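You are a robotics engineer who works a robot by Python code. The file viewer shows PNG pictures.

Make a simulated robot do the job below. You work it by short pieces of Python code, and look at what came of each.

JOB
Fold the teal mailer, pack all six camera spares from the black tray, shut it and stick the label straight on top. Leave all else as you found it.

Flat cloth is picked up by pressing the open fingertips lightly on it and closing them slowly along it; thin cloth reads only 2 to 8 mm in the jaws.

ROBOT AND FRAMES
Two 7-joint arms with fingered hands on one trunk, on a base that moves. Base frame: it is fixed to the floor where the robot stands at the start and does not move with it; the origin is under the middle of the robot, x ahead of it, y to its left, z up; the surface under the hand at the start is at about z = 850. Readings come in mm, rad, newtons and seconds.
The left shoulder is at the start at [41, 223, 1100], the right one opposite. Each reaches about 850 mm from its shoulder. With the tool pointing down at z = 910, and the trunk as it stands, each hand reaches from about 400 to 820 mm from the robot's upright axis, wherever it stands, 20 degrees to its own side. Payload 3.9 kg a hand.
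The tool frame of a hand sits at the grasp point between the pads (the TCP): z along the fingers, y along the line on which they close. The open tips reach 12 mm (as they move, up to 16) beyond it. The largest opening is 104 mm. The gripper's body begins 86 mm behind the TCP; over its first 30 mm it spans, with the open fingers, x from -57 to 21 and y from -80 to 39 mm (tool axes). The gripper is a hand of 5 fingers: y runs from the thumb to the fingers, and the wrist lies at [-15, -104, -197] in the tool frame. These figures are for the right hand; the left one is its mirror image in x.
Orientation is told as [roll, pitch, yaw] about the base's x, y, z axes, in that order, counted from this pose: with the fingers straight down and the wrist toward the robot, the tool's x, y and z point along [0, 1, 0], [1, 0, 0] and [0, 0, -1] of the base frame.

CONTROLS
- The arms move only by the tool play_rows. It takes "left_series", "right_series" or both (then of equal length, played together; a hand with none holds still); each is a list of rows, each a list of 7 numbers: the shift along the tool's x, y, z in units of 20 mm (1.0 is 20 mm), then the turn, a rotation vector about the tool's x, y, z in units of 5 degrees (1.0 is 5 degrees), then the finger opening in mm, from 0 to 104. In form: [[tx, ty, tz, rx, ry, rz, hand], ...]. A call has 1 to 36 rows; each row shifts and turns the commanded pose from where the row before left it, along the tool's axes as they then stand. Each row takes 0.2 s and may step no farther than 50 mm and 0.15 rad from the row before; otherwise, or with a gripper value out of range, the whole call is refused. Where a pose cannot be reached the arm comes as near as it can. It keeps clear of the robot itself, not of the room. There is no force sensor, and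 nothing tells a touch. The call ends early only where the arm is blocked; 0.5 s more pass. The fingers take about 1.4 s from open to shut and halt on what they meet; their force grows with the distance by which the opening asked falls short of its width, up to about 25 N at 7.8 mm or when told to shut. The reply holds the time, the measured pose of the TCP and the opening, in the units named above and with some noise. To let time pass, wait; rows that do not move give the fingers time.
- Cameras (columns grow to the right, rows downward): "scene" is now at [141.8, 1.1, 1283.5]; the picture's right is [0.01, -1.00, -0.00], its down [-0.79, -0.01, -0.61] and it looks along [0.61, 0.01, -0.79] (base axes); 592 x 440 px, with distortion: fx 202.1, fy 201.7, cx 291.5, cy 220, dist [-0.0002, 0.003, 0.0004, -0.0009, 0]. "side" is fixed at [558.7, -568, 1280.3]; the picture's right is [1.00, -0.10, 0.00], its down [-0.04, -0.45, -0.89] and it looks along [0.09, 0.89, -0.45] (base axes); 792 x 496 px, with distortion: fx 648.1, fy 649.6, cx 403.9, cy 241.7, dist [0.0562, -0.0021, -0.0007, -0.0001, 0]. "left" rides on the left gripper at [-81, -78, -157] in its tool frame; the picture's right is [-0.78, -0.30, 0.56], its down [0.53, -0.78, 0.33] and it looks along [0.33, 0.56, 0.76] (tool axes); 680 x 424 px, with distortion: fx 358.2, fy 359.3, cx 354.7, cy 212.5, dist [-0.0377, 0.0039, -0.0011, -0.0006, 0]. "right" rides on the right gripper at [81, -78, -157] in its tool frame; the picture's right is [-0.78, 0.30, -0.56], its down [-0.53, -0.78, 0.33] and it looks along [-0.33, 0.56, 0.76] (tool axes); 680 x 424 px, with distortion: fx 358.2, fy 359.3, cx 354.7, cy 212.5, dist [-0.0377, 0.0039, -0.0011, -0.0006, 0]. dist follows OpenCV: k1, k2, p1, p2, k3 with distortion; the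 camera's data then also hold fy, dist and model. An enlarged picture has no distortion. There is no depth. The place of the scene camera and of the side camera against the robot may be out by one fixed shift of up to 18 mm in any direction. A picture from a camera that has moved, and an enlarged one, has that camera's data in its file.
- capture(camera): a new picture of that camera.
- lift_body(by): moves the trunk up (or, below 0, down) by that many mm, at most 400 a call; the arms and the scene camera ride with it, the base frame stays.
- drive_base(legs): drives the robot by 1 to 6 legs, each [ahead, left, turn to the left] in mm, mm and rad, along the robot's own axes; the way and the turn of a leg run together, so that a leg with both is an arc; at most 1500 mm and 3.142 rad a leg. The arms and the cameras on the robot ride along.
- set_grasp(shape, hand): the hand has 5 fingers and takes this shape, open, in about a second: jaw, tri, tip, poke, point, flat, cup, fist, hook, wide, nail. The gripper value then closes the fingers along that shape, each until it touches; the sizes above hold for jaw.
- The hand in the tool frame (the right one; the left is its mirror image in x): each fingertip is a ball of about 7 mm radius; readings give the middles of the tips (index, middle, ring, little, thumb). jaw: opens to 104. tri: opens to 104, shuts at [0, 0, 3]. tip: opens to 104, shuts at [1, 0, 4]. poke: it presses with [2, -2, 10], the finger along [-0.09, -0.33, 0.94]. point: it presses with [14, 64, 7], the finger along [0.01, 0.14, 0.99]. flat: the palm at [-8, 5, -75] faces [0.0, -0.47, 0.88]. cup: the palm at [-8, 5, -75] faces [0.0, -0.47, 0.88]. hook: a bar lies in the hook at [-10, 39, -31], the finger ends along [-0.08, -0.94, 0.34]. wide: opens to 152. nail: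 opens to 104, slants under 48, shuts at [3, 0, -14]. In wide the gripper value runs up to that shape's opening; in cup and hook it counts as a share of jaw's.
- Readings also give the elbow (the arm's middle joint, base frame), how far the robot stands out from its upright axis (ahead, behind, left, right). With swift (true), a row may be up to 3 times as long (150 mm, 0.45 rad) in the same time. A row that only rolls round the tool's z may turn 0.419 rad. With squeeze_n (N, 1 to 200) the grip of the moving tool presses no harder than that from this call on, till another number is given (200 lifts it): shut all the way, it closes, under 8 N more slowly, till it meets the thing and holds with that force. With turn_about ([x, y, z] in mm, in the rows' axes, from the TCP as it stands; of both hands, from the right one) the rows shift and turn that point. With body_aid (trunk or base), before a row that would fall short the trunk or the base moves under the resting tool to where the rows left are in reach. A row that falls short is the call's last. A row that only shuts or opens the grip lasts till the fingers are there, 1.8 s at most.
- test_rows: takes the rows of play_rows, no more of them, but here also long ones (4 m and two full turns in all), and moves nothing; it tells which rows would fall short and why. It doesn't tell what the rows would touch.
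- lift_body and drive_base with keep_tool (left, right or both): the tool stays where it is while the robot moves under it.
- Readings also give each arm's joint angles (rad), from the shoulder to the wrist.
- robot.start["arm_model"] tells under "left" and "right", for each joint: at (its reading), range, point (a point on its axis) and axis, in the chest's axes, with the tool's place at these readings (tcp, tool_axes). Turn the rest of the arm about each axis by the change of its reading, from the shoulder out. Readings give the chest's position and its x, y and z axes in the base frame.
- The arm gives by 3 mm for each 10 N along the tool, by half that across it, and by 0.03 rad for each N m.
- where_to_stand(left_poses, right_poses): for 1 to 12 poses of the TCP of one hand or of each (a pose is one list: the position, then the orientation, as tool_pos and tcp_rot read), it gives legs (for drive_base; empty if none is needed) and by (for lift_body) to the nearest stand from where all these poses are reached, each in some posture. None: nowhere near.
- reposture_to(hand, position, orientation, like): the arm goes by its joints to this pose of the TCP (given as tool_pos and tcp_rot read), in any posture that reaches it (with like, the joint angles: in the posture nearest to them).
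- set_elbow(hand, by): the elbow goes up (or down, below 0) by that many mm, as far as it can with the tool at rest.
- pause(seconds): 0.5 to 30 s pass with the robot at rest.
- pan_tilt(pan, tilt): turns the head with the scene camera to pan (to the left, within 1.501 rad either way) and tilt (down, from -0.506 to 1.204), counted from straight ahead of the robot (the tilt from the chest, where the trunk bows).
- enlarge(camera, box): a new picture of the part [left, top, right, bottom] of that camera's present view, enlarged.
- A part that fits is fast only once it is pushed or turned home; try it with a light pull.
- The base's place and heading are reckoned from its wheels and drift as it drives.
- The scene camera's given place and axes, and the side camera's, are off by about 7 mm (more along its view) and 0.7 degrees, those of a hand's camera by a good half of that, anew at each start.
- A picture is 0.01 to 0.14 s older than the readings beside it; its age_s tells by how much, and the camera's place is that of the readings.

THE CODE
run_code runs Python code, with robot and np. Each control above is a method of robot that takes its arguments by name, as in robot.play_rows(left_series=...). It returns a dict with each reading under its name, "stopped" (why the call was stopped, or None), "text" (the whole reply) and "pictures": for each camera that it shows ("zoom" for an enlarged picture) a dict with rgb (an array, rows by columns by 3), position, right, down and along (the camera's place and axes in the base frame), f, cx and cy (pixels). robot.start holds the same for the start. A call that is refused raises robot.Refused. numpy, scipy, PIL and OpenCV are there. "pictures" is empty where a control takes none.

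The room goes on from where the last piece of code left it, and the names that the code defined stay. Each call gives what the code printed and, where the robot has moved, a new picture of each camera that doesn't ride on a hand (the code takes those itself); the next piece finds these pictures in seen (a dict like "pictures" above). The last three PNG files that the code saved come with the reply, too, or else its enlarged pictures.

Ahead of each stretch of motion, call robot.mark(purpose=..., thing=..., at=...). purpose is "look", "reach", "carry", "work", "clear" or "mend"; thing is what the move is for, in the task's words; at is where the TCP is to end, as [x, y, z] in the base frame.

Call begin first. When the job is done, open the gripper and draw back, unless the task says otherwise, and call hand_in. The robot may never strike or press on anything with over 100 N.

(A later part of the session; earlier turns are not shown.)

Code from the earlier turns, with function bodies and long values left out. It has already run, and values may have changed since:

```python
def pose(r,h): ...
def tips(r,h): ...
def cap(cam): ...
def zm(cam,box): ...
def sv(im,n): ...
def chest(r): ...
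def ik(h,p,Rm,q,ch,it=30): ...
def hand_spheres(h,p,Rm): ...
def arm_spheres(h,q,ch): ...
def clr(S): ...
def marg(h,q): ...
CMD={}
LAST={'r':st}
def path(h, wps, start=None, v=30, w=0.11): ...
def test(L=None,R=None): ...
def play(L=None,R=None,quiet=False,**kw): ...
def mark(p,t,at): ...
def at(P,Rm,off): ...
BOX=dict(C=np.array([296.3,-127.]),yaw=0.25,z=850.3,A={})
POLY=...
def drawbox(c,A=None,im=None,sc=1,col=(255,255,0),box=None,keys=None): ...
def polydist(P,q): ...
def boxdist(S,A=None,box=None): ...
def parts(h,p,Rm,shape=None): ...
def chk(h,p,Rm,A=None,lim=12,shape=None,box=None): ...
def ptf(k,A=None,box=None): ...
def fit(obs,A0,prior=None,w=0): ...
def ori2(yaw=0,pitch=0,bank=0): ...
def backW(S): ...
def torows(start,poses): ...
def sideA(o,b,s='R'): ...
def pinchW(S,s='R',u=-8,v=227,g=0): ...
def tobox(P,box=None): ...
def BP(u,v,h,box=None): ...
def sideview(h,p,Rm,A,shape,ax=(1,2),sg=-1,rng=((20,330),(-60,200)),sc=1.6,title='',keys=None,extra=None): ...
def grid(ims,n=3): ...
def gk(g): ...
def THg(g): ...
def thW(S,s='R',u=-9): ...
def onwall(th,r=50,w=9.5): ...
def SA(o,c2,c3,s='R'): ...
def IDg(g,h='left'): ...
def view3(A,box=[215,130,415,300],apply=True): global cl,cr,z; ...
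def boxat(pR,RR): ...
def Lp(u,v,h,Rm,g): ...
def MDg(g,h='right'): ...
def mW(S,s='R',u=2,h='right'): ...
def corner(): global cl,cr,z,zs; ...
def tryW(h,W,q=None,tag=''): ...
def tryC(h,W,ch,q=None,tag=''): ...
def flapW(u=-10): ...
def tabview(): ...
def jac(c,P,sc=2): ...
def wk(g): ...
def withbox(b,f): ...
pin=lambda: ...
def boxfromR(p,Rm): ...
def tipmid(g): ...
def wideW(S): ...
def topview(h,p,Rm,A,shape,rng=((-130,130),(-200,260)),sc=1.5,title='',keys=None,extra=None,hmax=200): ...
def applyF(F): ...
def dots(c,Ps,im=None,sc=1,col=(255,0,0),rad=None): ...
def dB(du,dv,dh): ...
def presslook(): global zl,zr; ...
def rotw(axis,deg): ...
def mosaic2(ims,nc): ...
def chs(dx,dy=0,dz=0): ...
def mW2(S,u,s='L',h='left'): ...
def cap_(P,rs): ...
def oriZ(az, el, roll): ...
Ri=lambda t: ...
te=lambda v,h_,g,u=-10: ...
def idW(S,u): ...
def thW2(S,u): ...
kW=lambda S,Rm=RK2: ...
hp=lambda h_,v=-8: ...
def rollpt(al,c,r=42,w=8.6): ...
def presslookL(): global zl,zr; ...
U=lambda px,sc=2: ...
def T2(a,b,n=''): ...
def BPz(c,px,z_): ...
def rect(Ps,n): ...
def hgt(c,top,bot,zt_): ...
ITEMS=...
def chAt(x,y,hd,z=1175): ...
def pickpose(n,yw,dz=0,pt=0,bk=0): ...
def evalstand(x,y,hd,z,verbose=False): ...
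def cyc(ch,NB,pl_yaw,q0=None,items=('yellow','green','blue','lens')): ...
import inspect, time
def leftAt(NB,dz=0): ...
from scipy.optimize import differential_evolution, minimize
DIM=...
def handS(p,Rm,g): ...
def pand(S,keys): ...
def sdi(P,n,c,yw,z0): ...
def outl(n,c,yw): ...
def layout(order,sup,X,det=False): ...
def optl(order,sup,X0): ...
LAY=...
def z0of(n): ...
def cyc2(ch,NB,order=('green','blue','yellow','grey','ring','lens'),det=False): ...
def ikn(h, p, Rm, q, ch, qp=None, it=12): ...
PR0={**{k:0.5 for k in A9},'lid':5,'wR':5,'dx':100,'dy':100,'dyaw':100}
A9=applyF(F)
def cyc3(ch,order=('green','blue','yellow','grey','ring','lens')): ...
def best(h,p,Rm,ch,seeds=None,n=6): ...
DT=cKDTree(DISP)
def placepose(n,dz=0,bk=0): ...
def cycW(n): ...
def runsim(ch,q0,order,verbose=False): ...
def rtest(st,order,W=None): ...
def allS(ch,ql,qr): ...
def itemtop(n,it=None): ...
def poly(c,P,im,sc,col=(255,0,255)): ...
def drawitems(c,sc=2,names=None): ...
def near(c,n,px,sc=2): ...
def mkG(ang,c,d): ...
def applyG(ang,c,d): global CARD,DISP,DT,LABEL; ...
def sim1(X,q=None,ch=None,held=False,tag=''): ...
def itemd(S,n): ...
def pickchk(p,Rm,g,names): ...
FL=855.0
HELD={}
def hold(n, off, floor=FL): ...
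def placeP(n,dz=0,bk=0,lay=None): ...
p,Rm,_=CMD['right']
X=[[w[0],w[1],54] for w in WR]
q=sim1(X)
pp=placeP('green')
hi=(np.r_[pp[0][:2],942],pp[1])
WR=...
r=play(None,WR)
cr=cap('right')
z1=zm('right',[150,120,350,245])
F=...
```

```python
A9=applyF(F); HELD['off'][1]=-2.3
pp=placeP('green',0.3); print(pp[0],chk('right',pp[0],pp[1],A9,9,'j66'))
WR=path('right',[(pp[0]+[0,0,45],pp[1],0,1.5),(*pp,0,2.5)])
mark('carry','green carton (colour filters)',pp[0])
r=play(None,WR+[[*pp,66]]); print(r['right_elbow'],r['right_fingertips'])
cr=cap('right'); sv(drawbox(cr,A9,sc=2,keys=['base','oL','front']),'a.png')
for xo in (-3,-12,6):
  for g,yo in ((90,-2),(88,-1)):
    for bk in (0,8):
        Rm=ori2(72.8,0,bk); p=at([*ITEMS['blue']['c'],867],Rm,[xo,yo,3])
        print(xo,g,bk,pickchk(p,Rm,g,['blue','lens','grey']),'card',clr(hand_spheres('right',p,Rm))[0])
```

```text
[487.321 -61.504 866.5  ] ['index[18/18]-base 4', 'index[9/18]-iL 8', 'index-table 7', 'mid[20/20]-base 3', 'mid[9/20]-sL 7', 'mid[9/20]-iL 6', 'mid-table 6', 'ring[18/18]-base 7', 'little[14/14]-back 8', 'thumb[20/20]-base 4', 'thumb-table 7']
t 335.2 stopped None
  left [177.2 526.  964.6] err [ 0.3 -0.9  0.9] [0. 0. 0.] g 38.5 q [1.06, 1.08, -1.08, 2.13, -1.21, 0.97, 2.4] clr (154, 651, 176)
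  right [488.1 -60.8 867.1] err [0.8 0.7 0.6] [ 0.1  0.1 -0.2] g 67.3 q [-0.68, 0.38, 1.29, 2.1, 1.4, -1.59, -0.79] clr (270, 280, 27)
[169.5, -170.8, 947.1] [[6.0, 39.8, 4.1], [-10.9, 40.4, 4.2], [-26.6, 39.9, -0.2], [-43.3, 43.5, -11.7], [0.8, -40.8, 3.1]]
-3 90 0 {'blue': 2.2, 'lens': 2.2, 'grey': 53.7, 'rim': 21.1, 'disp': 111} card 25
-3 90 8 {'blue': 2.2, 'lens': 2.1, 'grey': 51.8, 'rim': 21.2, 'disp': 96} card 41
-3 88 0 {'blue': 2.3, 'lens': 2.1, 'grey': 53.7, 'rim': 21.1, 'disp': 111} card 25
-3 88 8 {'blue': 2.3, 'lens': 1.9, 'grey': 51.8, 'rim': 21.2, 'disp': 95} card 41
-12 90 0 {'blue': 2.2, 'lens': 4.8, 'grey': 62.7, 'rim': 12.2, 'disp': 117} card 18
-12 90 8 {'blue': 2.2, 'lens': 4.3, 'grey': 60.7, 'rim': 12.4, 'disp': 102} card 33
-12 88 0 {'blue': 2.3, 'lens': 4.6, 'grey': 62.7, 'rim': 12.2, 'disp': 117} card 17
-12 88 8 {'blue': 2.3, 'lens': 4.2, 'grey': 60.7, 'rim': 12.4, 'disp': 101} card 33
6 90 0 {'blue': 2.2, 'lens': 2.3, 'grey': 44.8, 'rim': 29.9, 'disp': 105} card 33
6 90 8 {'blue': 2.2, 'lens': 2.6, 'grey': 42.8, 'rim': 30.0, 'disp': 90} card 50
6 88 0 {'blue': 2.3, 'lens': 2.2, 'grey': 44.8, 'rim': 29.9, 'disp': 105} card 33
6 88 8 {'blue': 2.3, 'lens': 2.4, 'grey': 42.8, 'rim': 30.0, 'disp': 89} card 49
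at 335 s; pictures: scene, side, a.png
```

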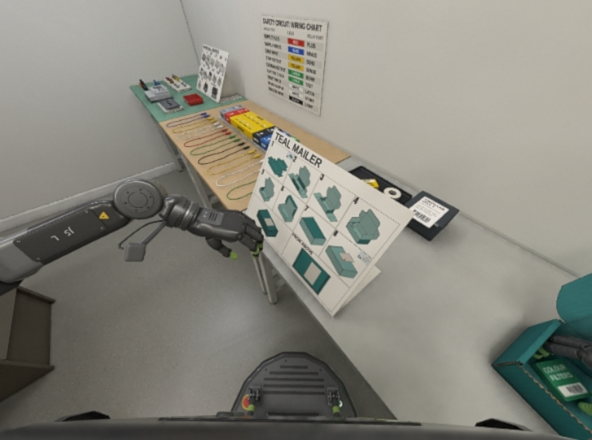

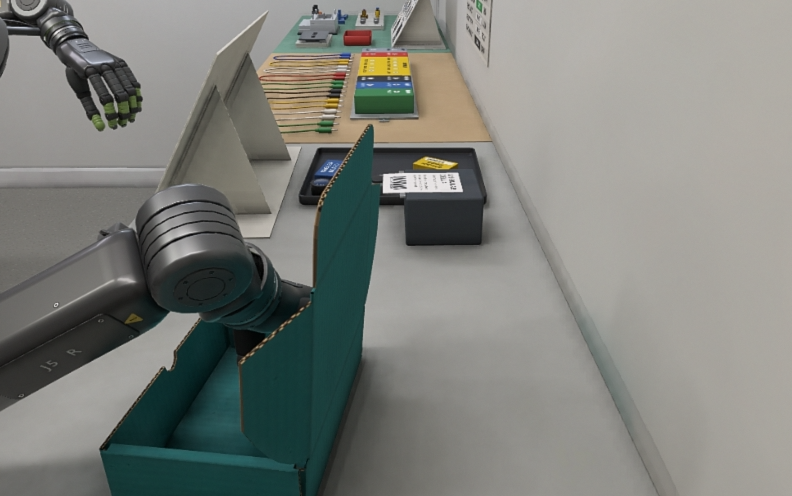

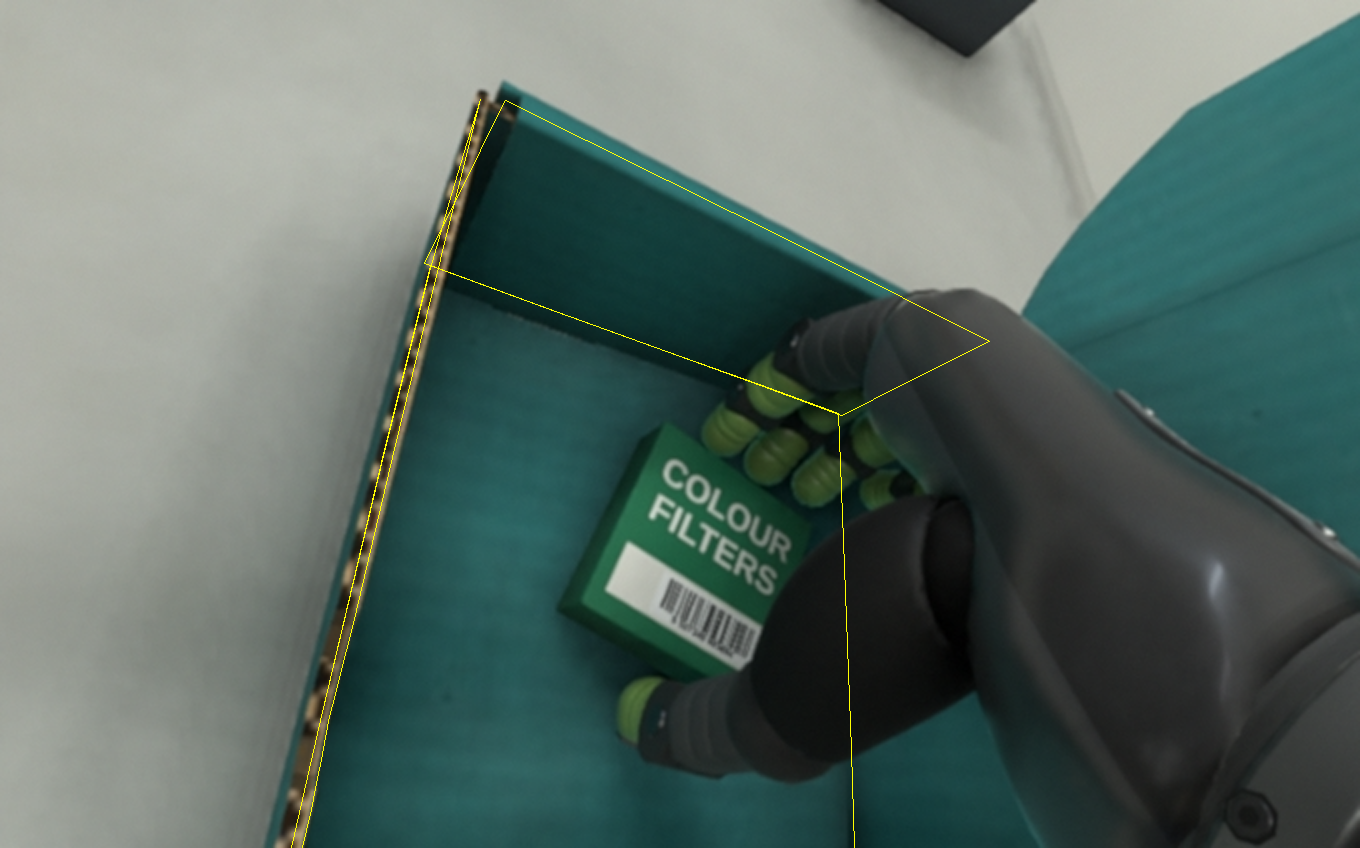

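```python
def pk2(n,yw,z,xo=-3,yo=0,bk=0,pt=0):
    Rm=ori2(yw,pt,bk); return at([*ITEMS[n]['c'],z],Rm,[xo,yo,3]),Rm
pkb=pk2('blue',72.8,867,-7,-1,8); upb=(pkb[0]+[22,-6,42],pkb[1])
p,Rm,_=CMD['right']
WR=path('right',[(p+[0,0,40],Rm,66,1.5),(p+[-3,3,78],Rm,66,1.5),(BP(-8,135,108),Rm,70),(np.array([595.,330,968]),ori2(68,0,5),85),(pkb[0]+[45,-60,70],pkb[1],90),(*upb,90)],v=42,w=0.12)
q=sim1(WR); test(None,WR)
sim1(path('right',[(pkb[0]+[0,0,24],pkb[1],90),(*pkb,90)],start=[*upb,90],v=10),q)
print([ (w[0].round(0).tolist(),clr(hand_spheres('right',w[0],w[1]))[0]) for w in WR[-9:]])
```

```text
rows 19 marg (0.01, 1, 18) card (45, 18) box (8, 'iL', 0) disp 34 table 33 err 22 dq 0.42 elbow [ 504.  134. 1267.] [-1.14  2.56  0.7   1.39  2.22 -0.36  0.02]
right hand would fall short: row 19 (row 19: joint 1, 2 at its end (1 is at the shoulder); short by 9.0 mm and 0.0 rad; another posture of the arm reaches the last pose; with body_aid the robot looks for a place from which the rows are in reach)
right fingertips at the last pose, as now bent (base frame): [[570.0, 554.0, 911.0], [586.0, 549.0, 908.0], [602.0, 544.0, 910.0], [619.0, 542.0, 920.0], [552.0, 475.0, 911.0]]
 rows 6 marg (0.01, 1, 0) card (32, 2) box (999,) disp 98 table 128 err 53 dq 0.08 elbow [ 504.  133. 1266.] [-1.14  2.56  0.66  1.44  2.06 -0.24  0.2 ]
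[([571.0, 226.0, 967.0], 106), ([584.0, 262.0, 968.0], 87), ([592.0, 298.0, 968.0], 75), ([595.0, 335.0, 968.0], 69), ([594.0, 374.0, 964.0], 68), ([592.0, 412.0, 955.0], 66), ([589.0, 449.0, 944.0], 61), ([579.0, 486.0, 929.0], 49), ([564.0, 514.0, 913.0], 37)]
at 335 s; pictures: scene, side
```

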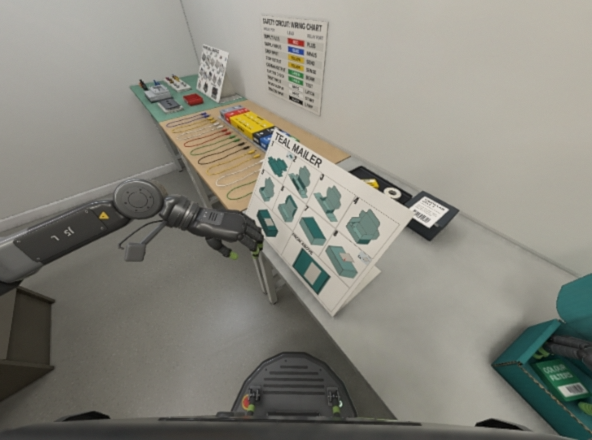

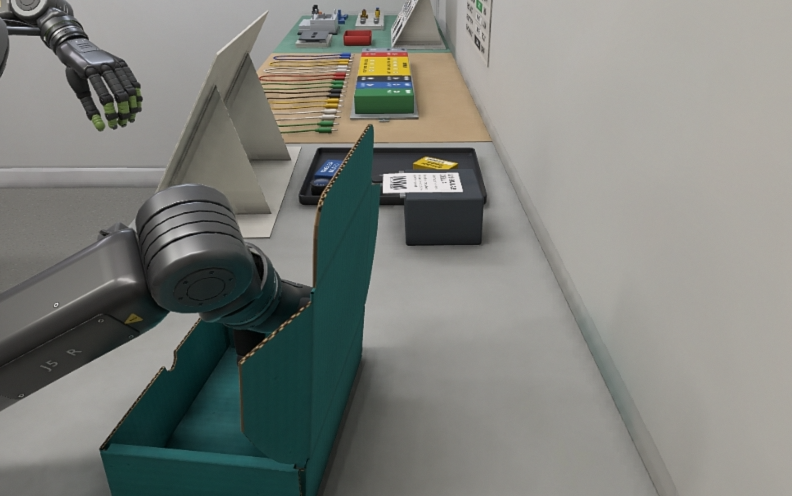

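```python
KEYS=('front','back','lid','tuck','wL','wR','iL','iR')
def evalp(X,q,ch,held=0):
    PAN_={k:ptf(k,A9) for k in KEYS}; mm=9;mc=999;ml=999;md=999;mt=999;me=0;dq=0;q2=0
    Q=[]
    for x in X:
        q1,e=ik('right',x[0],x[1],q,ch); dq=max(dq,np.abs(q1-q).max()); q=q1; mm=min(mm,marg('right',q).min()); me=max(me,e); Q.append(q); q2=max(q2,q[1])
        if e>3: return dict(s=-99,q=q)
    for i,(x,q) in enumerate(zip(X,Q)):
        if x[0][2]<935 and x[0][1]<100: continue
        S_=arm_spheres('right',q,ch); Fw=np.vstack([s[::4] for s in parts('right',x[0],x[1],gk(held or x[2])).values()]+[s[-1:] for s in parts('right',x[0],x[1],gk(held or x[2])).values()]); Al=np.vstack([S_,Fw])
        if held: Al=np.vstack([Al]+[[*(x[0]+x[1]@[a,b,7]),8] for a in (-30,25) for b in (-held/2+6,held/2-6)])
        c=clr(S_); mc=min(mc,c[0]); mt=min(mt,c[2]); md=min(md,(DT.query(Al[:,:3])[0]-Al[:,3]).min())
        if 30<x[0][1]<380:
            for k in KEYS:
                Rm,t=PAN_[k]; qq=(Al[:,:3]-t)@Rm; ml=min(ml,(np.hypot(polydist(POLY[k],qq[:,:2]),qq[:,2])-Al[:,3]-1.3).min())
    s=min(mm*150,mc*0.8,ml*1.4,md*1.3,mt,32)-15*dq-10*max(0,q2-1.3)
    return dict(s=s,m=round(mm,2),card=mc,box=round(ml),disp=round(md),tab=mt,dq=round(dq,2),q2=round(q2,2),q=Q[-1])
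def search(mk,x0,sig,qgoal,N=120,held=0,q=None,seed=0):
    rng=np.random.default_rng(seed); ch=chest(LAST['r']); q=np.array(LAST['r']['right_joint angles']) if q is None else q
    x0=np.array(x0,float); sig=np.array(sig,float)
    def f(x):
        X=mk(x); o=evalp(X,q,ch,held); o['s']-=0.6*np.sum(((x-x0)/sig)**2)**0.5+0.3*len(X)+qgoal(o['q']); return o
    bx=x0; bo=f(x0)
    for i in range(N):
        x=bx+sig*rng.normal(size=len(x0))*(1.0 if bo['s']<-50 else 0.45)*(rng.random(len(x0))<0.6) if bo['s']>-50 else x0+sig*rng.normal(size=len(x0))
        o=f(x)
        if o['s']>bo['s']: bx,bo=x,o
    print(bx.round(0).tolist(),{k:(v.round(2).tolist() if k=='q' else round(float(v),2)) for k,v in bo.items()}); return bx
def mk_to(g0,g1,ends,yw1,bk1):
    p,Rm,_=CMD['right']; y0=np.degrees(np.arctan2(Rm[1,1],Rm[0,1])); top=max(945,p[2]+45)
    def mk(x):
        return path('right',[(np.r_[p[:2],(p[2]+top)/2],Rm,g0,1.5),(np.r_[p[:2],top]+dB(-3,4,0),Rm,g0,1.5),(BP(x[0],140,x[1]),ori2(x[2],x[3],x[4]),(g0+g1)/2),(np.array([x[5],330,x[6]]),ori2(x[7],x[8],x[9]),g1)]+ends,v=42,w=0.12)
    return mk,[-8,110,y0*0.8+yw1*0.2,0,bk1*0.3,592,970,y0*0.3+yw1*0.7,0,bk1*0.7],[12,10,10,6,6,12,8,10,6,6]
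t0=time.time()
mk,x0,sg=mk_to(66,90,[(pkb[0]+[45,-60,70],pkb[1],90),(*upb,90)],72.8,8)
xb=search(mk,x0,sg,lambda q:8*abs(q[2]+1.1)); WR=mk(xb); q=sim1(WR); test(None,WR); print(time.time()-t0)
sim1(path('right',[(pkb[0]+[0,0,24],pkb[1],90),(*pkb,90)],start=[*upb,90],v=10),q)
```

```text
[-11.0, 108.0, 72.0, -1.0, -2.0, 601.0, 959.0, 73.0, -10.0, -7.0] {'s': 13.27, 'm': 0.2, 'card': 37.0, 'box': 24.0, 'disp': 30.0, 'tab': 50.0, 'dq': 0.33, 'q2': 1.27, 'q': [0.97, 0.52, -0.65, 1.38, 0.99, -1.28, 0.05]}
 rows 19 marg (0.2, 3, 6) card (37, 18) box (8, 'iL', 0) disp 30 table 33 err 0 dq 0.33 elbow [ 475.  131. 1012.] [ 0.97  0.52 -0.65  1.38  0.99 -1.28  0.05]
every row is in reach
right fingertips at the last pose, as now bent (base frame): [[570.0, 554.0, 911.0], [586.0, 549.0, 908.0], [602.0, 544.0, 910.0], [619.0, 542.0, 920.0], [552.0, 475.0, 911.0]]
23.15500521659851
 rows 6 marg (0.73, 5, 0) card (25, 2) box (999,) disp 94 table 73 err 0 dq 0.02 elbow [462. 127. 991.] [ 0.89  0.5  -0.68  1.4   0.93 -1.21  0.09]
at 335 s; pictures: scene, side
```

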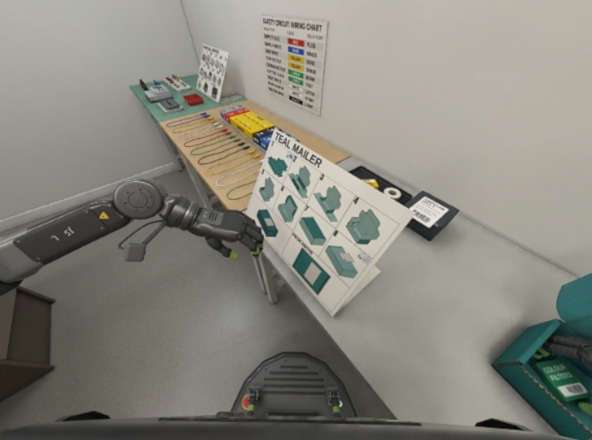

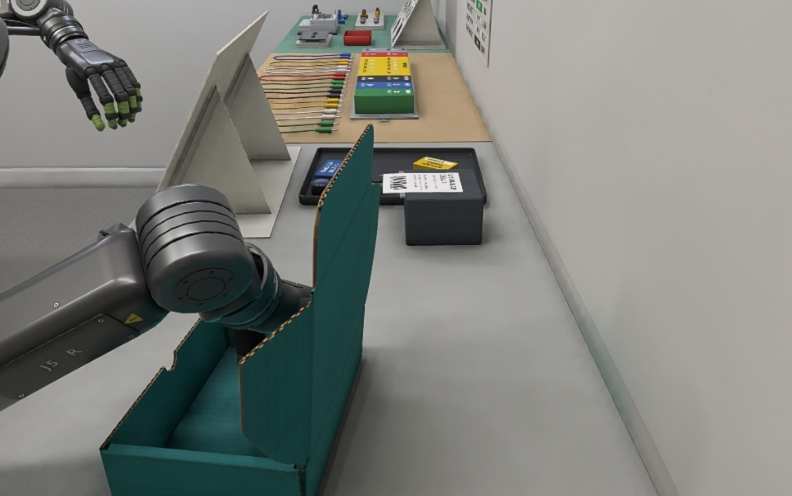

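```python
mark('reach','blue carton (trigger board)',pkb[0])
r=play(None,WR); print(r['right_elbow'],r['right_fingertips'])
cr3=cap('right'); sv(drawitems(cr3,2,['blue','lens','grey','yellow']),'a.png')
zb=zm('right',[190,230,450,400]); sv(drawitems(zb,2,['blue','lens','grey']),'b.png')
z=zm('scene',[472,270,592,440]); sv(drawbox(z,A9,sc=2,keys=['base','front','oL','wL']),'c.png')
```

```text
t 340.1 stopped None
  left [177.7 528.3 964.2] err [0.8 1.4 0.5] [-0.1  0.1 -0. ] g 38.5 q [1.06, 1.08, -1.07, 2.13, -1.21, 0.97, 2.4] clr (154, 651, 175)
  right [564.9 513.7 914.6] err [ 0.6 -0.2  1.7] [-0.1 -0.1 -0.1] g 91.0 q [0.95, 0.51, -0.61, 1.4, 0.97, -1.31, 0.05] clr (35, 211, 90)
[474.9, 134.1, 1009.9] [[5.1, 52.3, 3.8], [-11.4, 52.4, 3.9], [-27.0, 53.1, 0.0], [-42.2, 49.2, -15.0], [0.1, -53.4, 2.7]]
at 340 s; pictures: scene, side, a.png, b.png, c.png
```

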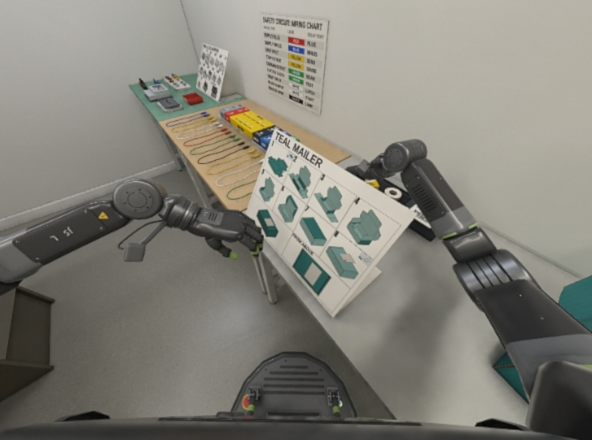

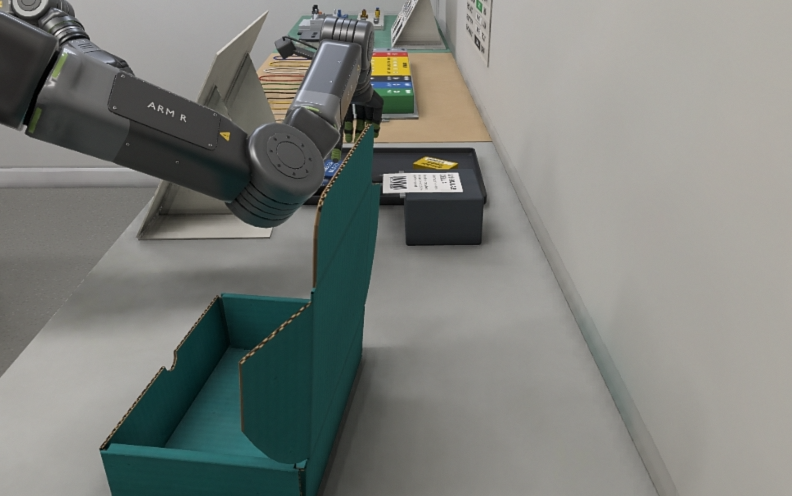

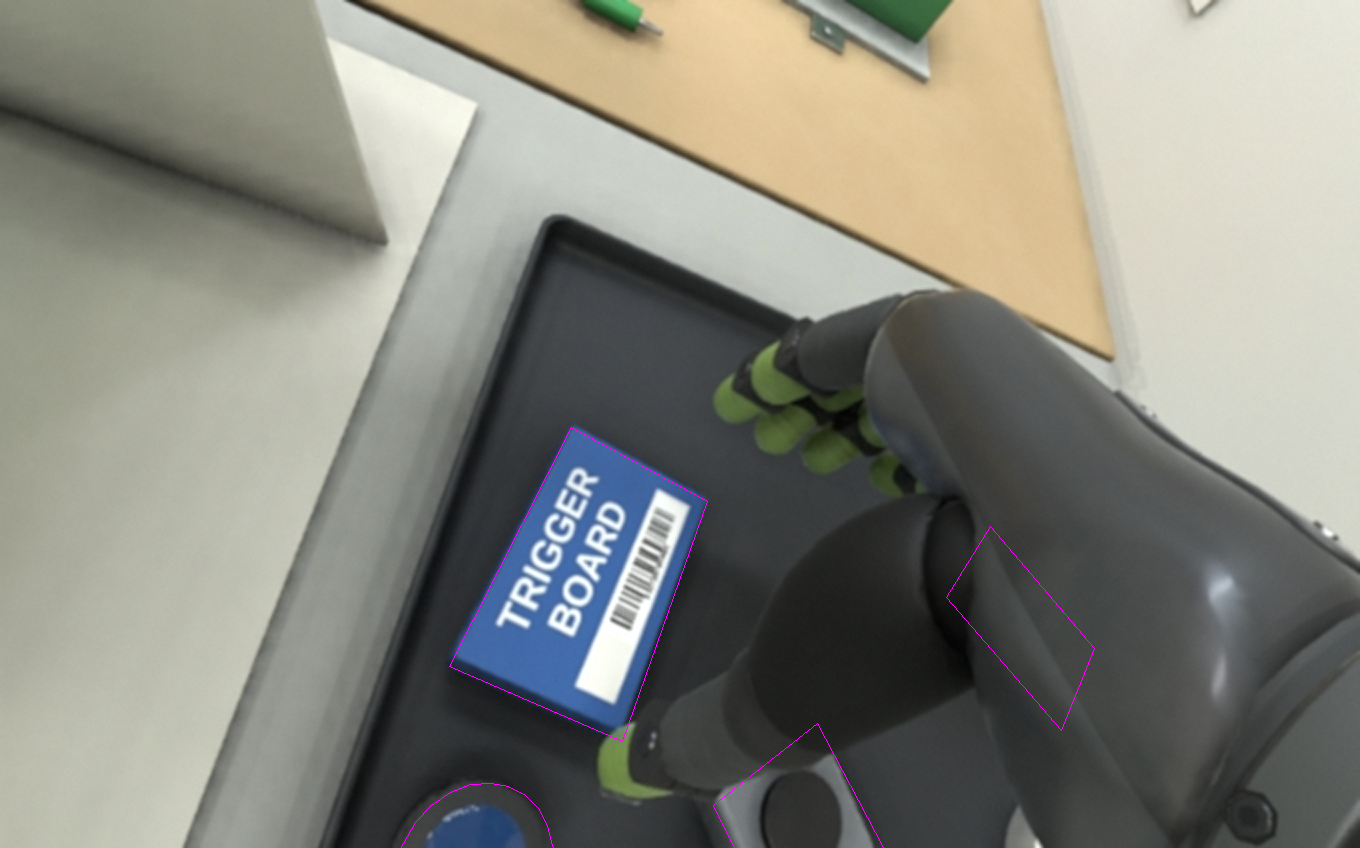

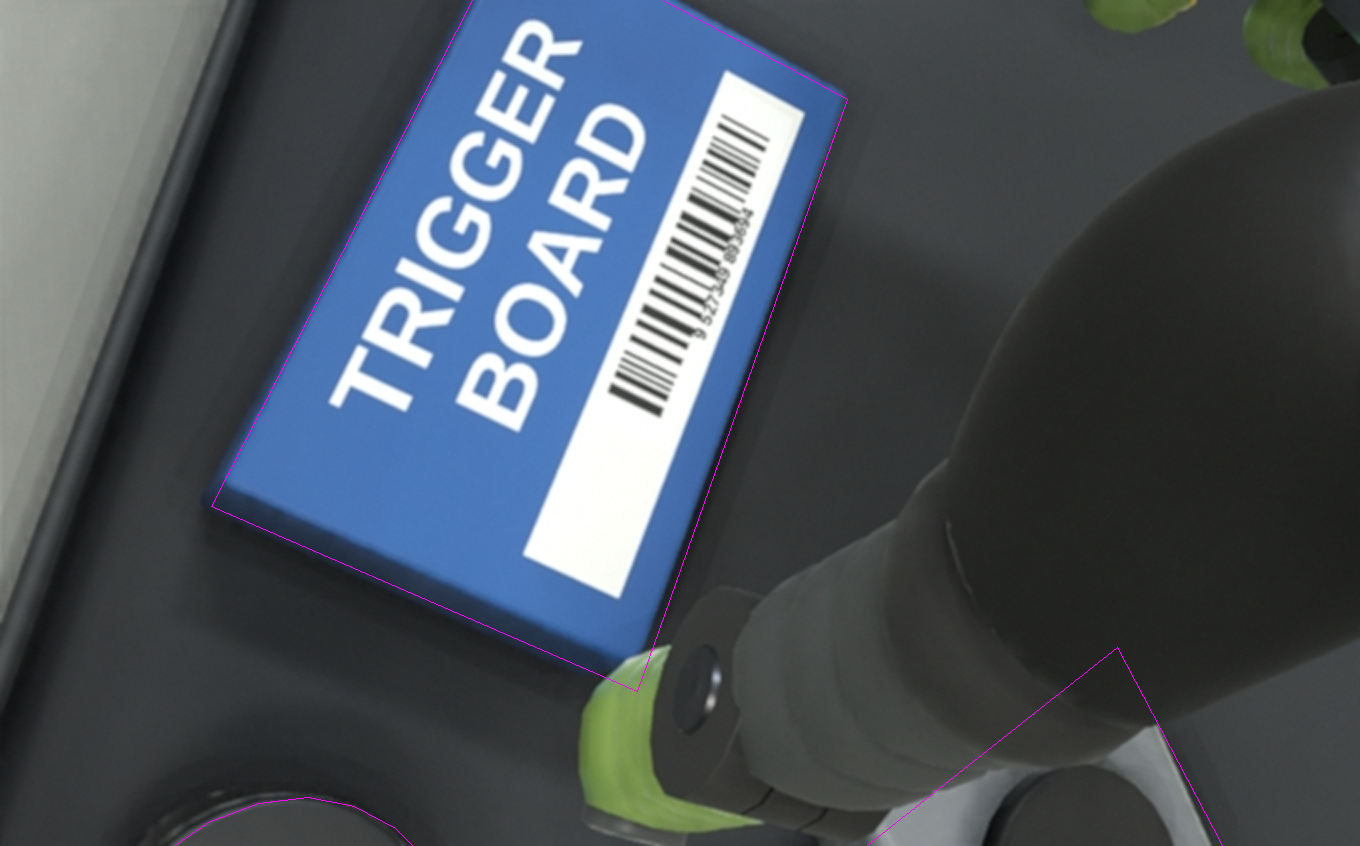

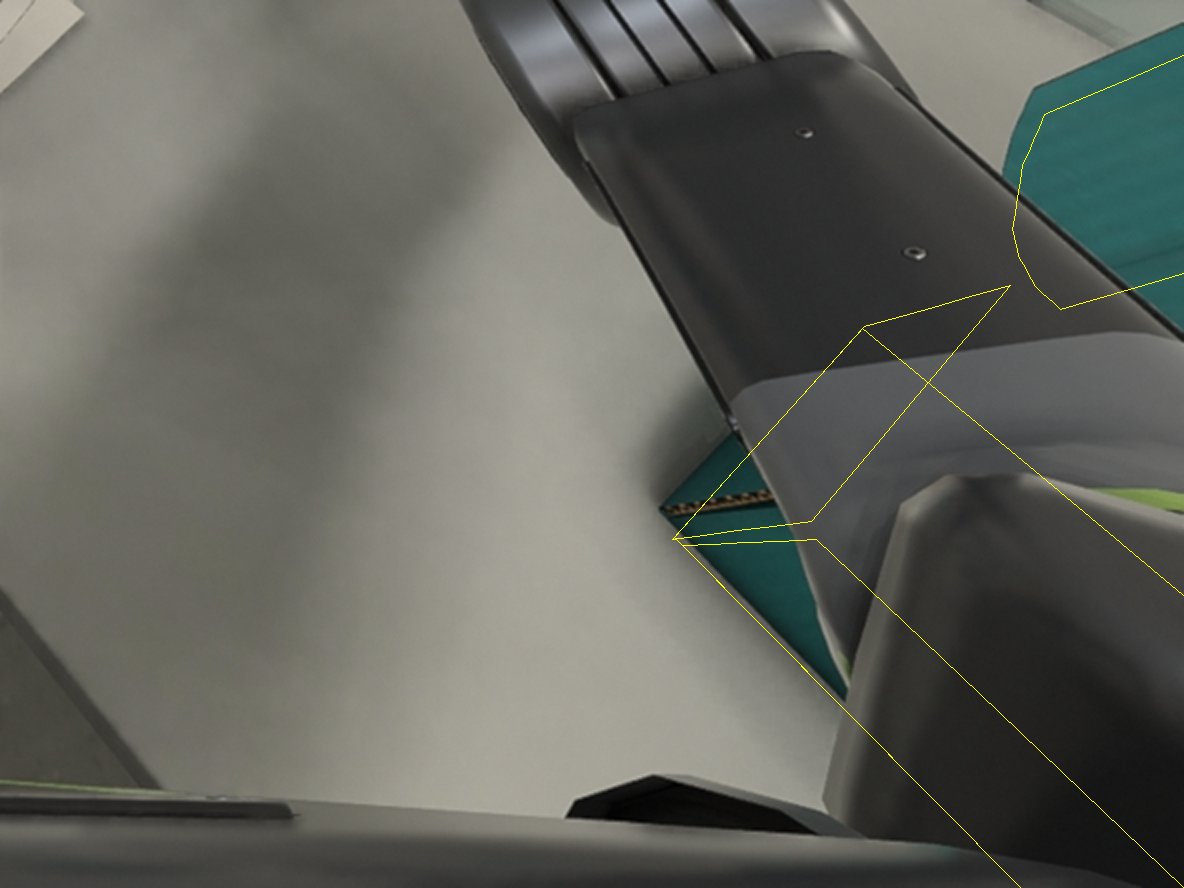

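```python
K=np.array([BPz(cr3,px,874.5) for px in [(572,426),(708,499),(454,657)]]); K2=BPz(zb,(224,483),874.5); K3=BPz(zb,(633,672),874.5); print(K.round(1),K2.round(1),K3.round(1))
cb=(K[0]+K[1]+K2+K3)/4; d=(K[0]+K[1]-K2-K3)/2; print(cb,np.linalg.norm(d),np.degrees(np.arctan2(d[1],d[0])))
ITEMS['blue'].update(c=cb[:2].tolist(),w=float(np.linalg.norm(d)),yaw=float(np.degrees(np.arctan2(d[1],d[0]))))
pkb=pk2('blue',ITEMS['blue']['yaw'],867,-7,-1.6,8); print(pickchk(*pkb,89,['blue','lens','grey']))
WR=path('right',[(pkb[0]+[0,0,24],pkb[1],88,2),(*pkb,88,2.5)]); sim1(WR)
r=play(None,WR); print(r['right_fingertips'],tips(r,'right').round(1))
cr=cap('right'); sv(drawitems(cr,2,['blue','lens','grey']),'a.png')
```

```text
[[535.6 563.5 874.5]
 [585.1 548.4 874.5]
 [512.3 488.8 874.5]] [512.4 489.  874.5] [560.5 473.  874.5]
[548.404 518.46  874.5  ] 78.63531887091506 72.3368183234647
{'blue': 2.8, 'lens': 4.4, 'grey': 56.3, 'rim': 16.9, 'disp': 99}
 rows 5 marg (0.71, 5, 0) card (25, 1) box (999,) disp 94 table 69 err 0 dq 0.03 elbow [458. 132. 986.] [ 0.87  0.48 -0.64  1.4   0.91 -1.23  0.08]
t 341.8 stopped None
  left [177.8 528.3 964.2] err [0.9 1.4 0.5] [-0.1  0.1 -0. ] g 38.5 q [1.06, 1.08, -1.07, 2.13, -1.21, 0.97, 2.4] clr (154, 651, 175)
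  right [543.6 522.4 870.9] err [ 0.9  0.4 -0. ] [-0.2  0.1 -0.1] g 89.1 q [0.87, 0.48, -0.64, 1.42, 0.9, -1.24, 0.09] clr (35, 234, 68)
[[6.1, 51.0, 4.0], [-11.4, 52.4, 3.9], [-26.4, 51.7, -0.8], [-43.1, 52.4, -16.6], [0.5, -54.1, 2.8]] [[552.9 573.  867.6]
 [569.8 569.  865.3]
 [584.4 563.6 867.9]
 [602.5 558.6 881.2]
 [526.2 471.2 868.4]]
at 342 s; pictures: scene, side, a.png
```

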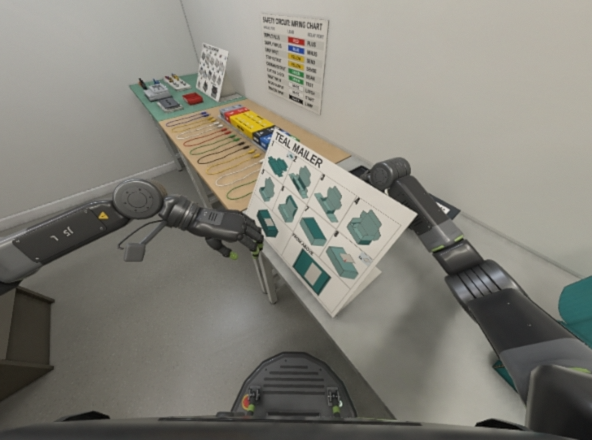

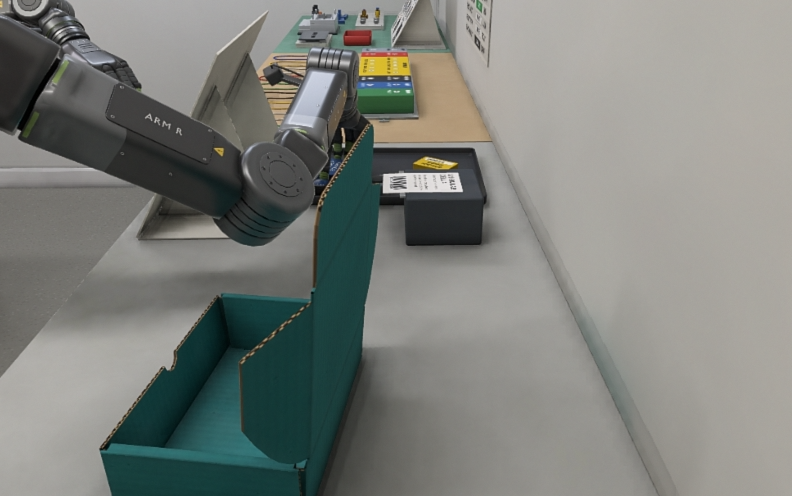

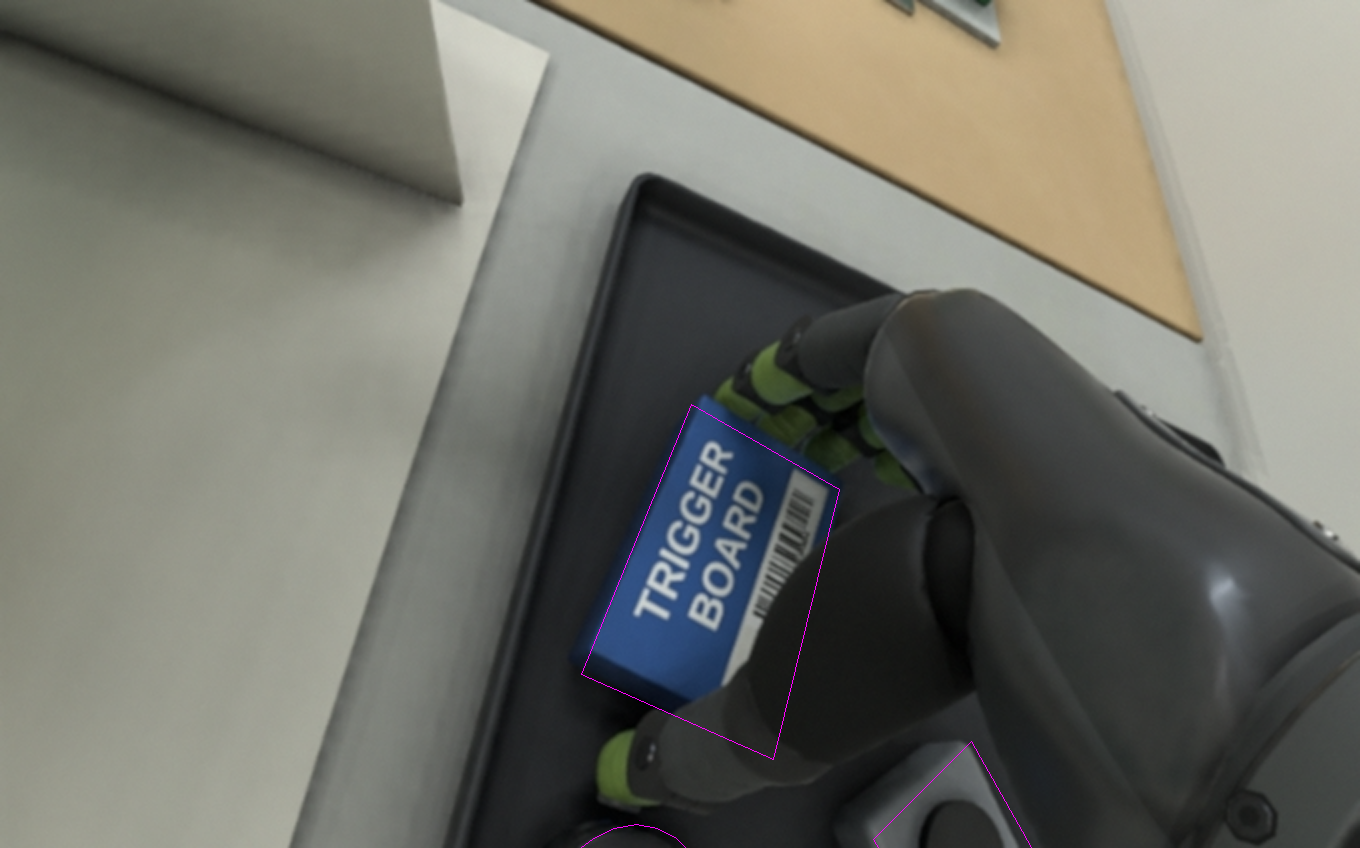

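```python
r=play(None,[[*pkb,0]],squeeze_n=10); ft=np.array(r['right_fingertips']); print(ft.tolist())
cr=cap('right'); sv(drawitems(cr,2,['blue','lens','grey']),'a.png')
p,Rm=pose(r,'right'); yo=(ft[:2,1].mean()-7+ft[4,1]+8)/2
cb=np.array([*ITEMS['blue']['c'],FL]); o=(cb-p)@Rm; o[1]=yo; HELD.update(n='blue',off=o); print(o)
DIM['blue']=(78.6,52,19.5,0,12)
def inbox(n,lay=None):
    u,v,ry,_=lay or LAY[n]; return np.array([u,v]),ry,z0of(n)
PLACED=['green']
def placechk(n,p,Rm,g):
    P=parts('right',p,Rm,gk(g)); Fw=np.vstack([v for k,v in P.items() if k!='body']); Fb=np.c_[tobox(Fw[:,:3])[:,:2],Fw[:,2:]]
    out={m:round(float((sdi(Fb,m,*inbox(m))-Fb[:,3]).min()),1) for m in PLACED}
    O=outl(n,*inbox(n)[:2]); out['ext']=[O.min(0).round(0).tolist(),O.max(0).round(0).tolist()]
    bd=boxdist(np.vstack([Fw,P['body']]),A9); out.update({k:round(v[0],1) for k,v in bd.items() if v[0]<20 and k in KEYS+('base',)}); return out
for lay in [(-18,-41,64,None),(-20,-40,68,None),(-16,-38,60,None)]:
    LAY['blue']=lay; pp=placeP('blue',0.3,8); print(lay,pp[0].round(1),placechk('blue',*pp,90))
```

```text
t 342.9 stopped None
  left [177.7 528.3 964.2] err [0.8 1.4 0.5] [-0.1  0.1 -0. ] g 38.5 q [1.06, 1.08, -1.07, 2.13, -1.21, 0.97, 2.4] clr (154, 652, 999)
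  right [543.6 522.4 871.3] err [0.9 0.4 0.4] [-0.   0.  -0.1] g 76.4 q [0.87, 0.48, -0.64, 1.42, 0.9, -1.24, 0.09] clr (34, 235, 68)
[[6.6, 44.8, 3.9], [-10.8, 45.3, 4.0], [-26.5, 44.6, -1.0], [-42.9, 42.6, -11.8], [1.5, -44.9, 2.6]]
[-7.997  0.575 15.336]
(-18, -41, 64, None) [ 438.3 -136.3  868.8] {'green': 1.1, 'ext': [[-59.0, -88.0], [23.0, 6.0]], 'base': 4.1, 'front': 18.7, 'iR': 4.2}
(-20, -40, 68, None) [ 436.4 -135.2  868.8] {'green': 0.5, 'ext': [[-59.0, -86.0], [19.0, 6.0]], 'base': 4.1, 'front': 19.9, 'iR': 3.7}
(-16, -38, 60, None) [ 441.2 -133.5  868.8] {'green': -2.6, 'ext': [[-58.0, -85.0], [26.0, 9.0]], 'base': 4.1, 'front': 17.6, 'iR': 8.8}
at 343 s; pictures: scene, side, a.png
```

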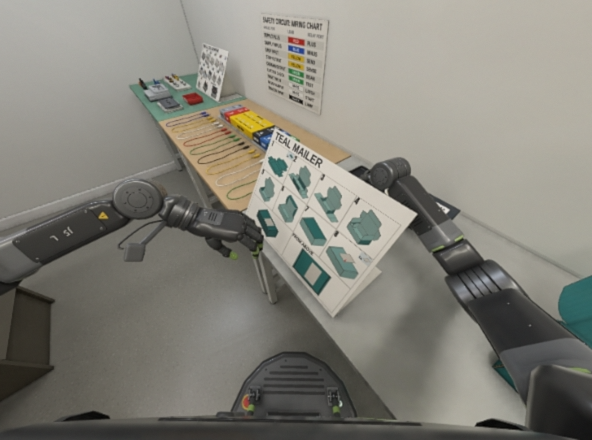

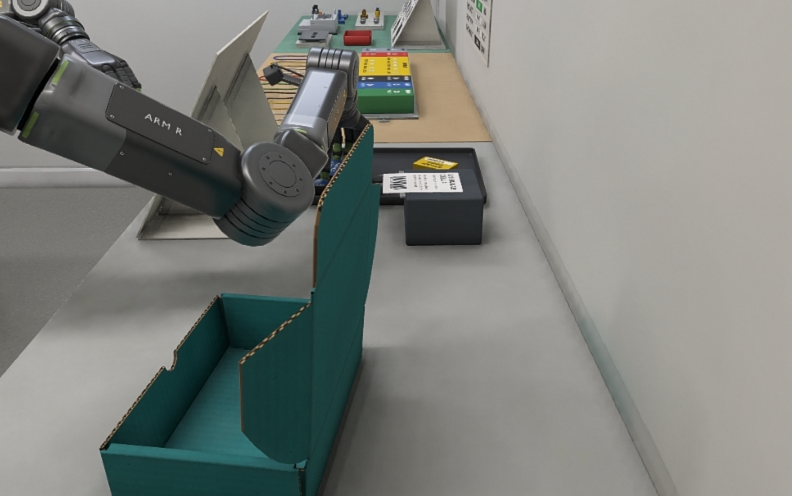

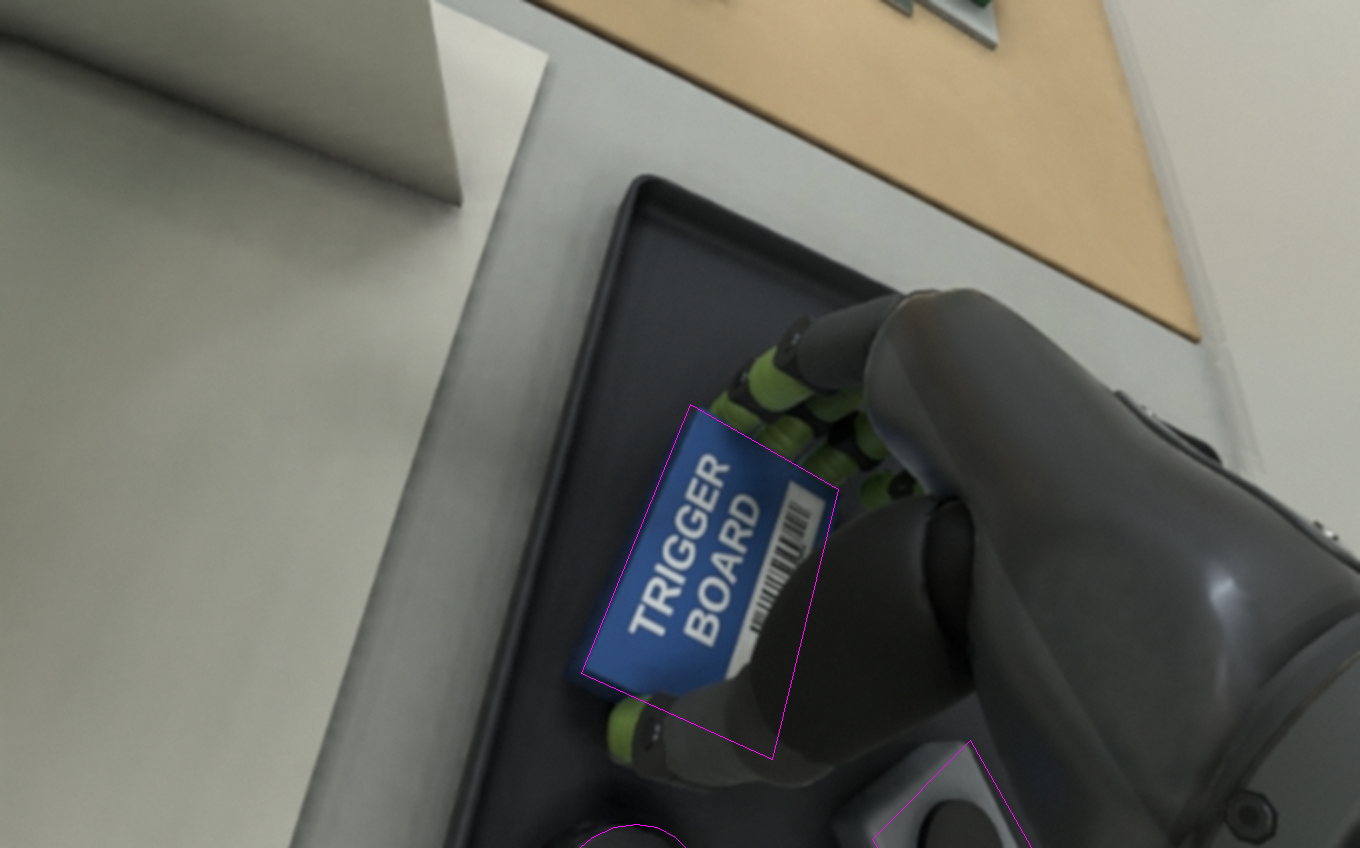

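```python
def tune(n,g,bk,x0,sup,lo,hi,wt=None):
    def f(x):
        LAY[n]=(*x,sup); pp=placeP(n,0.3,bk); o=placechk(n,*pp,g); e=o['ext']
        v=[o[m]+(8 if m==sup else 0) for m in PLACED]+[o[k]-(4 if k in('lid','wL','wR','tuck') else 0) for k in KEYS if k in o]+[e[0][0]+66,e[0][1]+101,101-e[1][1]]
        O=outl(n,*inbox(n)[:2]); v[-3]=O[:,0].min()+66
        for m in PLACED:
            if m!=sup and z0of(m)+DIM[m][2]>z0of(n)-2: v.append(sdi(np.c_[O,np.zeros(len(O))],m,*inbox(m)).min()+2)
        if sup: v.append(-sdi(np.array([[x[0],x[1],0]]),sup,*inbox(sup))[0]-10)
        return np.log(np.exp(-np.clip(v,-20,14)/1.0).sum())+(wt(x) if wt else 0)
    s=minimize(f,x0,method='Powell',bounds=list(zip(lo,hi)),options=dict(xtol=0.3,ftol=0.01,maxfev=200)); LAY[n]=(*np.round(s.x,1).tolist(),sup)
    pp=placeP(n,0.3,bk); print(n,LAY[n],pp[0].round(1),placechk(n,*pp,g)); return pp
pp=tune('blue',87,8,[-18,-42,64],None,[-30,-55,52],[-5,-30,85])
def mk_fro(pp,first,g=0):
    p,Rm,_=CMD['right']; y0=np.degrees(np.arctan2(Rm[1,1],Rm[0,1])); y1=np.degrees(np.arctan2(pp[1][1,1],pp[1][0,1])); top=max(946,pp[0][2]+30)
    def mk(x):
        return path('right',first+[(np.array([x[5],330,x[6]]),ori2(x[7],x[8],x[9]),g),(BP(x[0],140,x[1]),ori2(x[2],x[3],x[4]),g),(np.r_[pp[0][:2],top],pp[1],g)],v=42,w=0.12)
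    return mk,[-10,112,y1*0.8+y0*0.2,0,0,598,968,y1*0.3+y0*0.7,-5,-2],[12,10,10,6,6,12,8,10,6,6]
p,Rm,_=CMD['right']
mk,x0,sg=mk_fro(pp,[(p+[5,2,22],Rm,0,1.5),(p+[42,-45,68],Rm,0)])
xb=search(mk,x0,sg,lambda q:25*max(0,0.3-marg('right',q).min()),held=78); WR=mk(xb)
q=sim1([[w[0],w[1],78] for w in WR]); test(None,WR)
q2=sim1(path('right',[(*pp,87)],start=[WR[-1][0],WR[-1][1],78],v=20),q)
```

```text
blue (-16.4, -44.8, 53.6, None) [ 439.7 -139.5  868.8] {'green': 5.6, 'ext': [[-61.0, -92.0], [28.0, 2.0]], 'base': 4.1, 'front': 13.5, 'iR': 5.6}
[4.0, 95.0, 59.0, 3.0, -4.0, 598.0, 974.0, 74.0, -15.0, 0.0] {'s': 12.36, 'm': 0.18, 'card': 31.0, 'box': 18.0, 'disp': 22.0, 'tab': 63.0, 'dq': 0.3, 'q2': 1.24, 'q': [-0.85, 0.35, 1.67, 2.07, 1.64, -1.7, -0.56]}
 rows 20 marg (0.18, 3, 14) card (31, 1) box (16, 'iL', 16) disp 38 table 63 err 0 dq 0.3 elbow [ 129. -198.  985.] [-0.85  0.35  1.67  2.07  1.64 -1.7  -0.56]
every row is in reach
right fingertips at the last pose, as now bent (base frame): [[469.0, -106.0, 943.0], [480.0, -118.0, 941.0], [490.0, -132.0, 943.0], [500.0, -146.0, 952.0], [404.0, -167.0, 943.0]]
 rows 4 marg (0.32, 0, 0) card (268, 0) box (6, 'iR', 3) disp 364 table 71 err 0 dq 0.05 elbow [ 112. -168.  956.] [-0.77  0.24  1.5   2.01  1.49 -1.61 -0.72]
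at 343 s; pictures: scene, side
```

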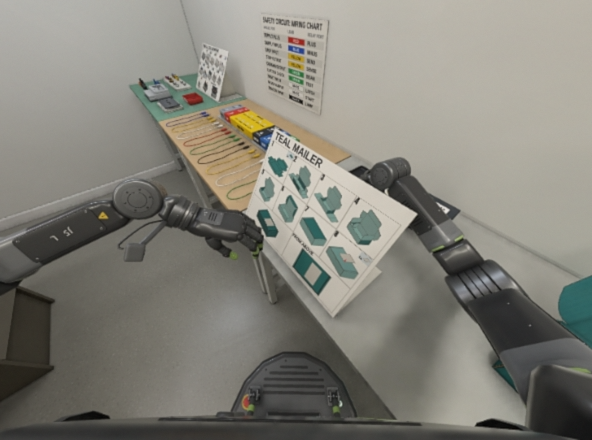

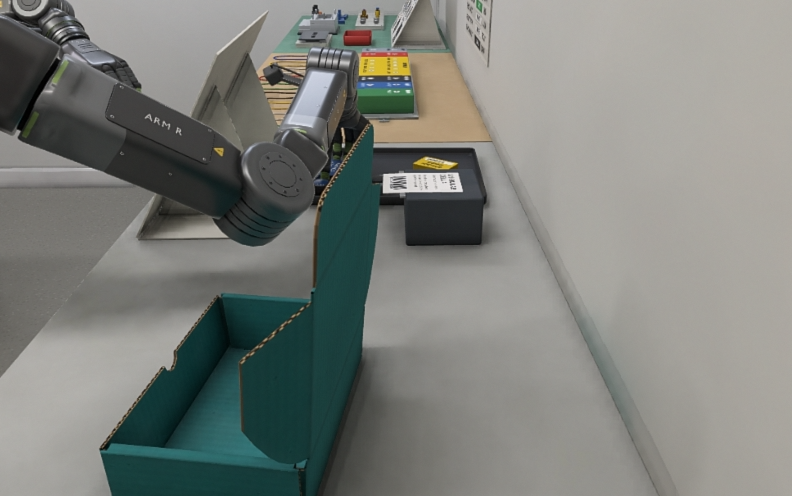

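```python
mark('carry','blue carton (trigger board)',pp[0])
r=play(None,WR); print(r['right_elbow'])
def drawin(c,names,im=None,sc=2):
    im=drawbox(c,A9,sc=sc,keys=['base','front','oL','oR','iL','iR','lid','wL']) if im is None else im
    for n in names:
        cc,ry,z0=inbox(n); O=outl(n,cc,ry); P=np.array([BP(u,v,0) for u,v in O]); P[:,2]=z0+DIM[n][2]; poly(c,P,im,sc)
    return im
cr=cap('right'); sv(drawin(cr,['green','blue']),'a.png')
```

```text
t 347.7 stopped None
  left [176.6 525.7 964.1] err [-0.3 -1.2  0.4] [0. 0. 0.] g 38.5 q [1.06, 1.08, -1.08, 2.13, -1.21, 0.97, 2.4] clr (152, 650, 175)
  right [ 439.3 -141.4  946.9] err [-0.4 -1.9  0.9] [ 0.2 -0.1 -0.3] g 74.1 q [-0.8, 0.35, 1.69, 2.07, 1.61, -1.76, -0.55] clr (270, 320, 99)
[139.4, -190.3, 972.8]
at 348 s; pictures: scene, side, a.png
```

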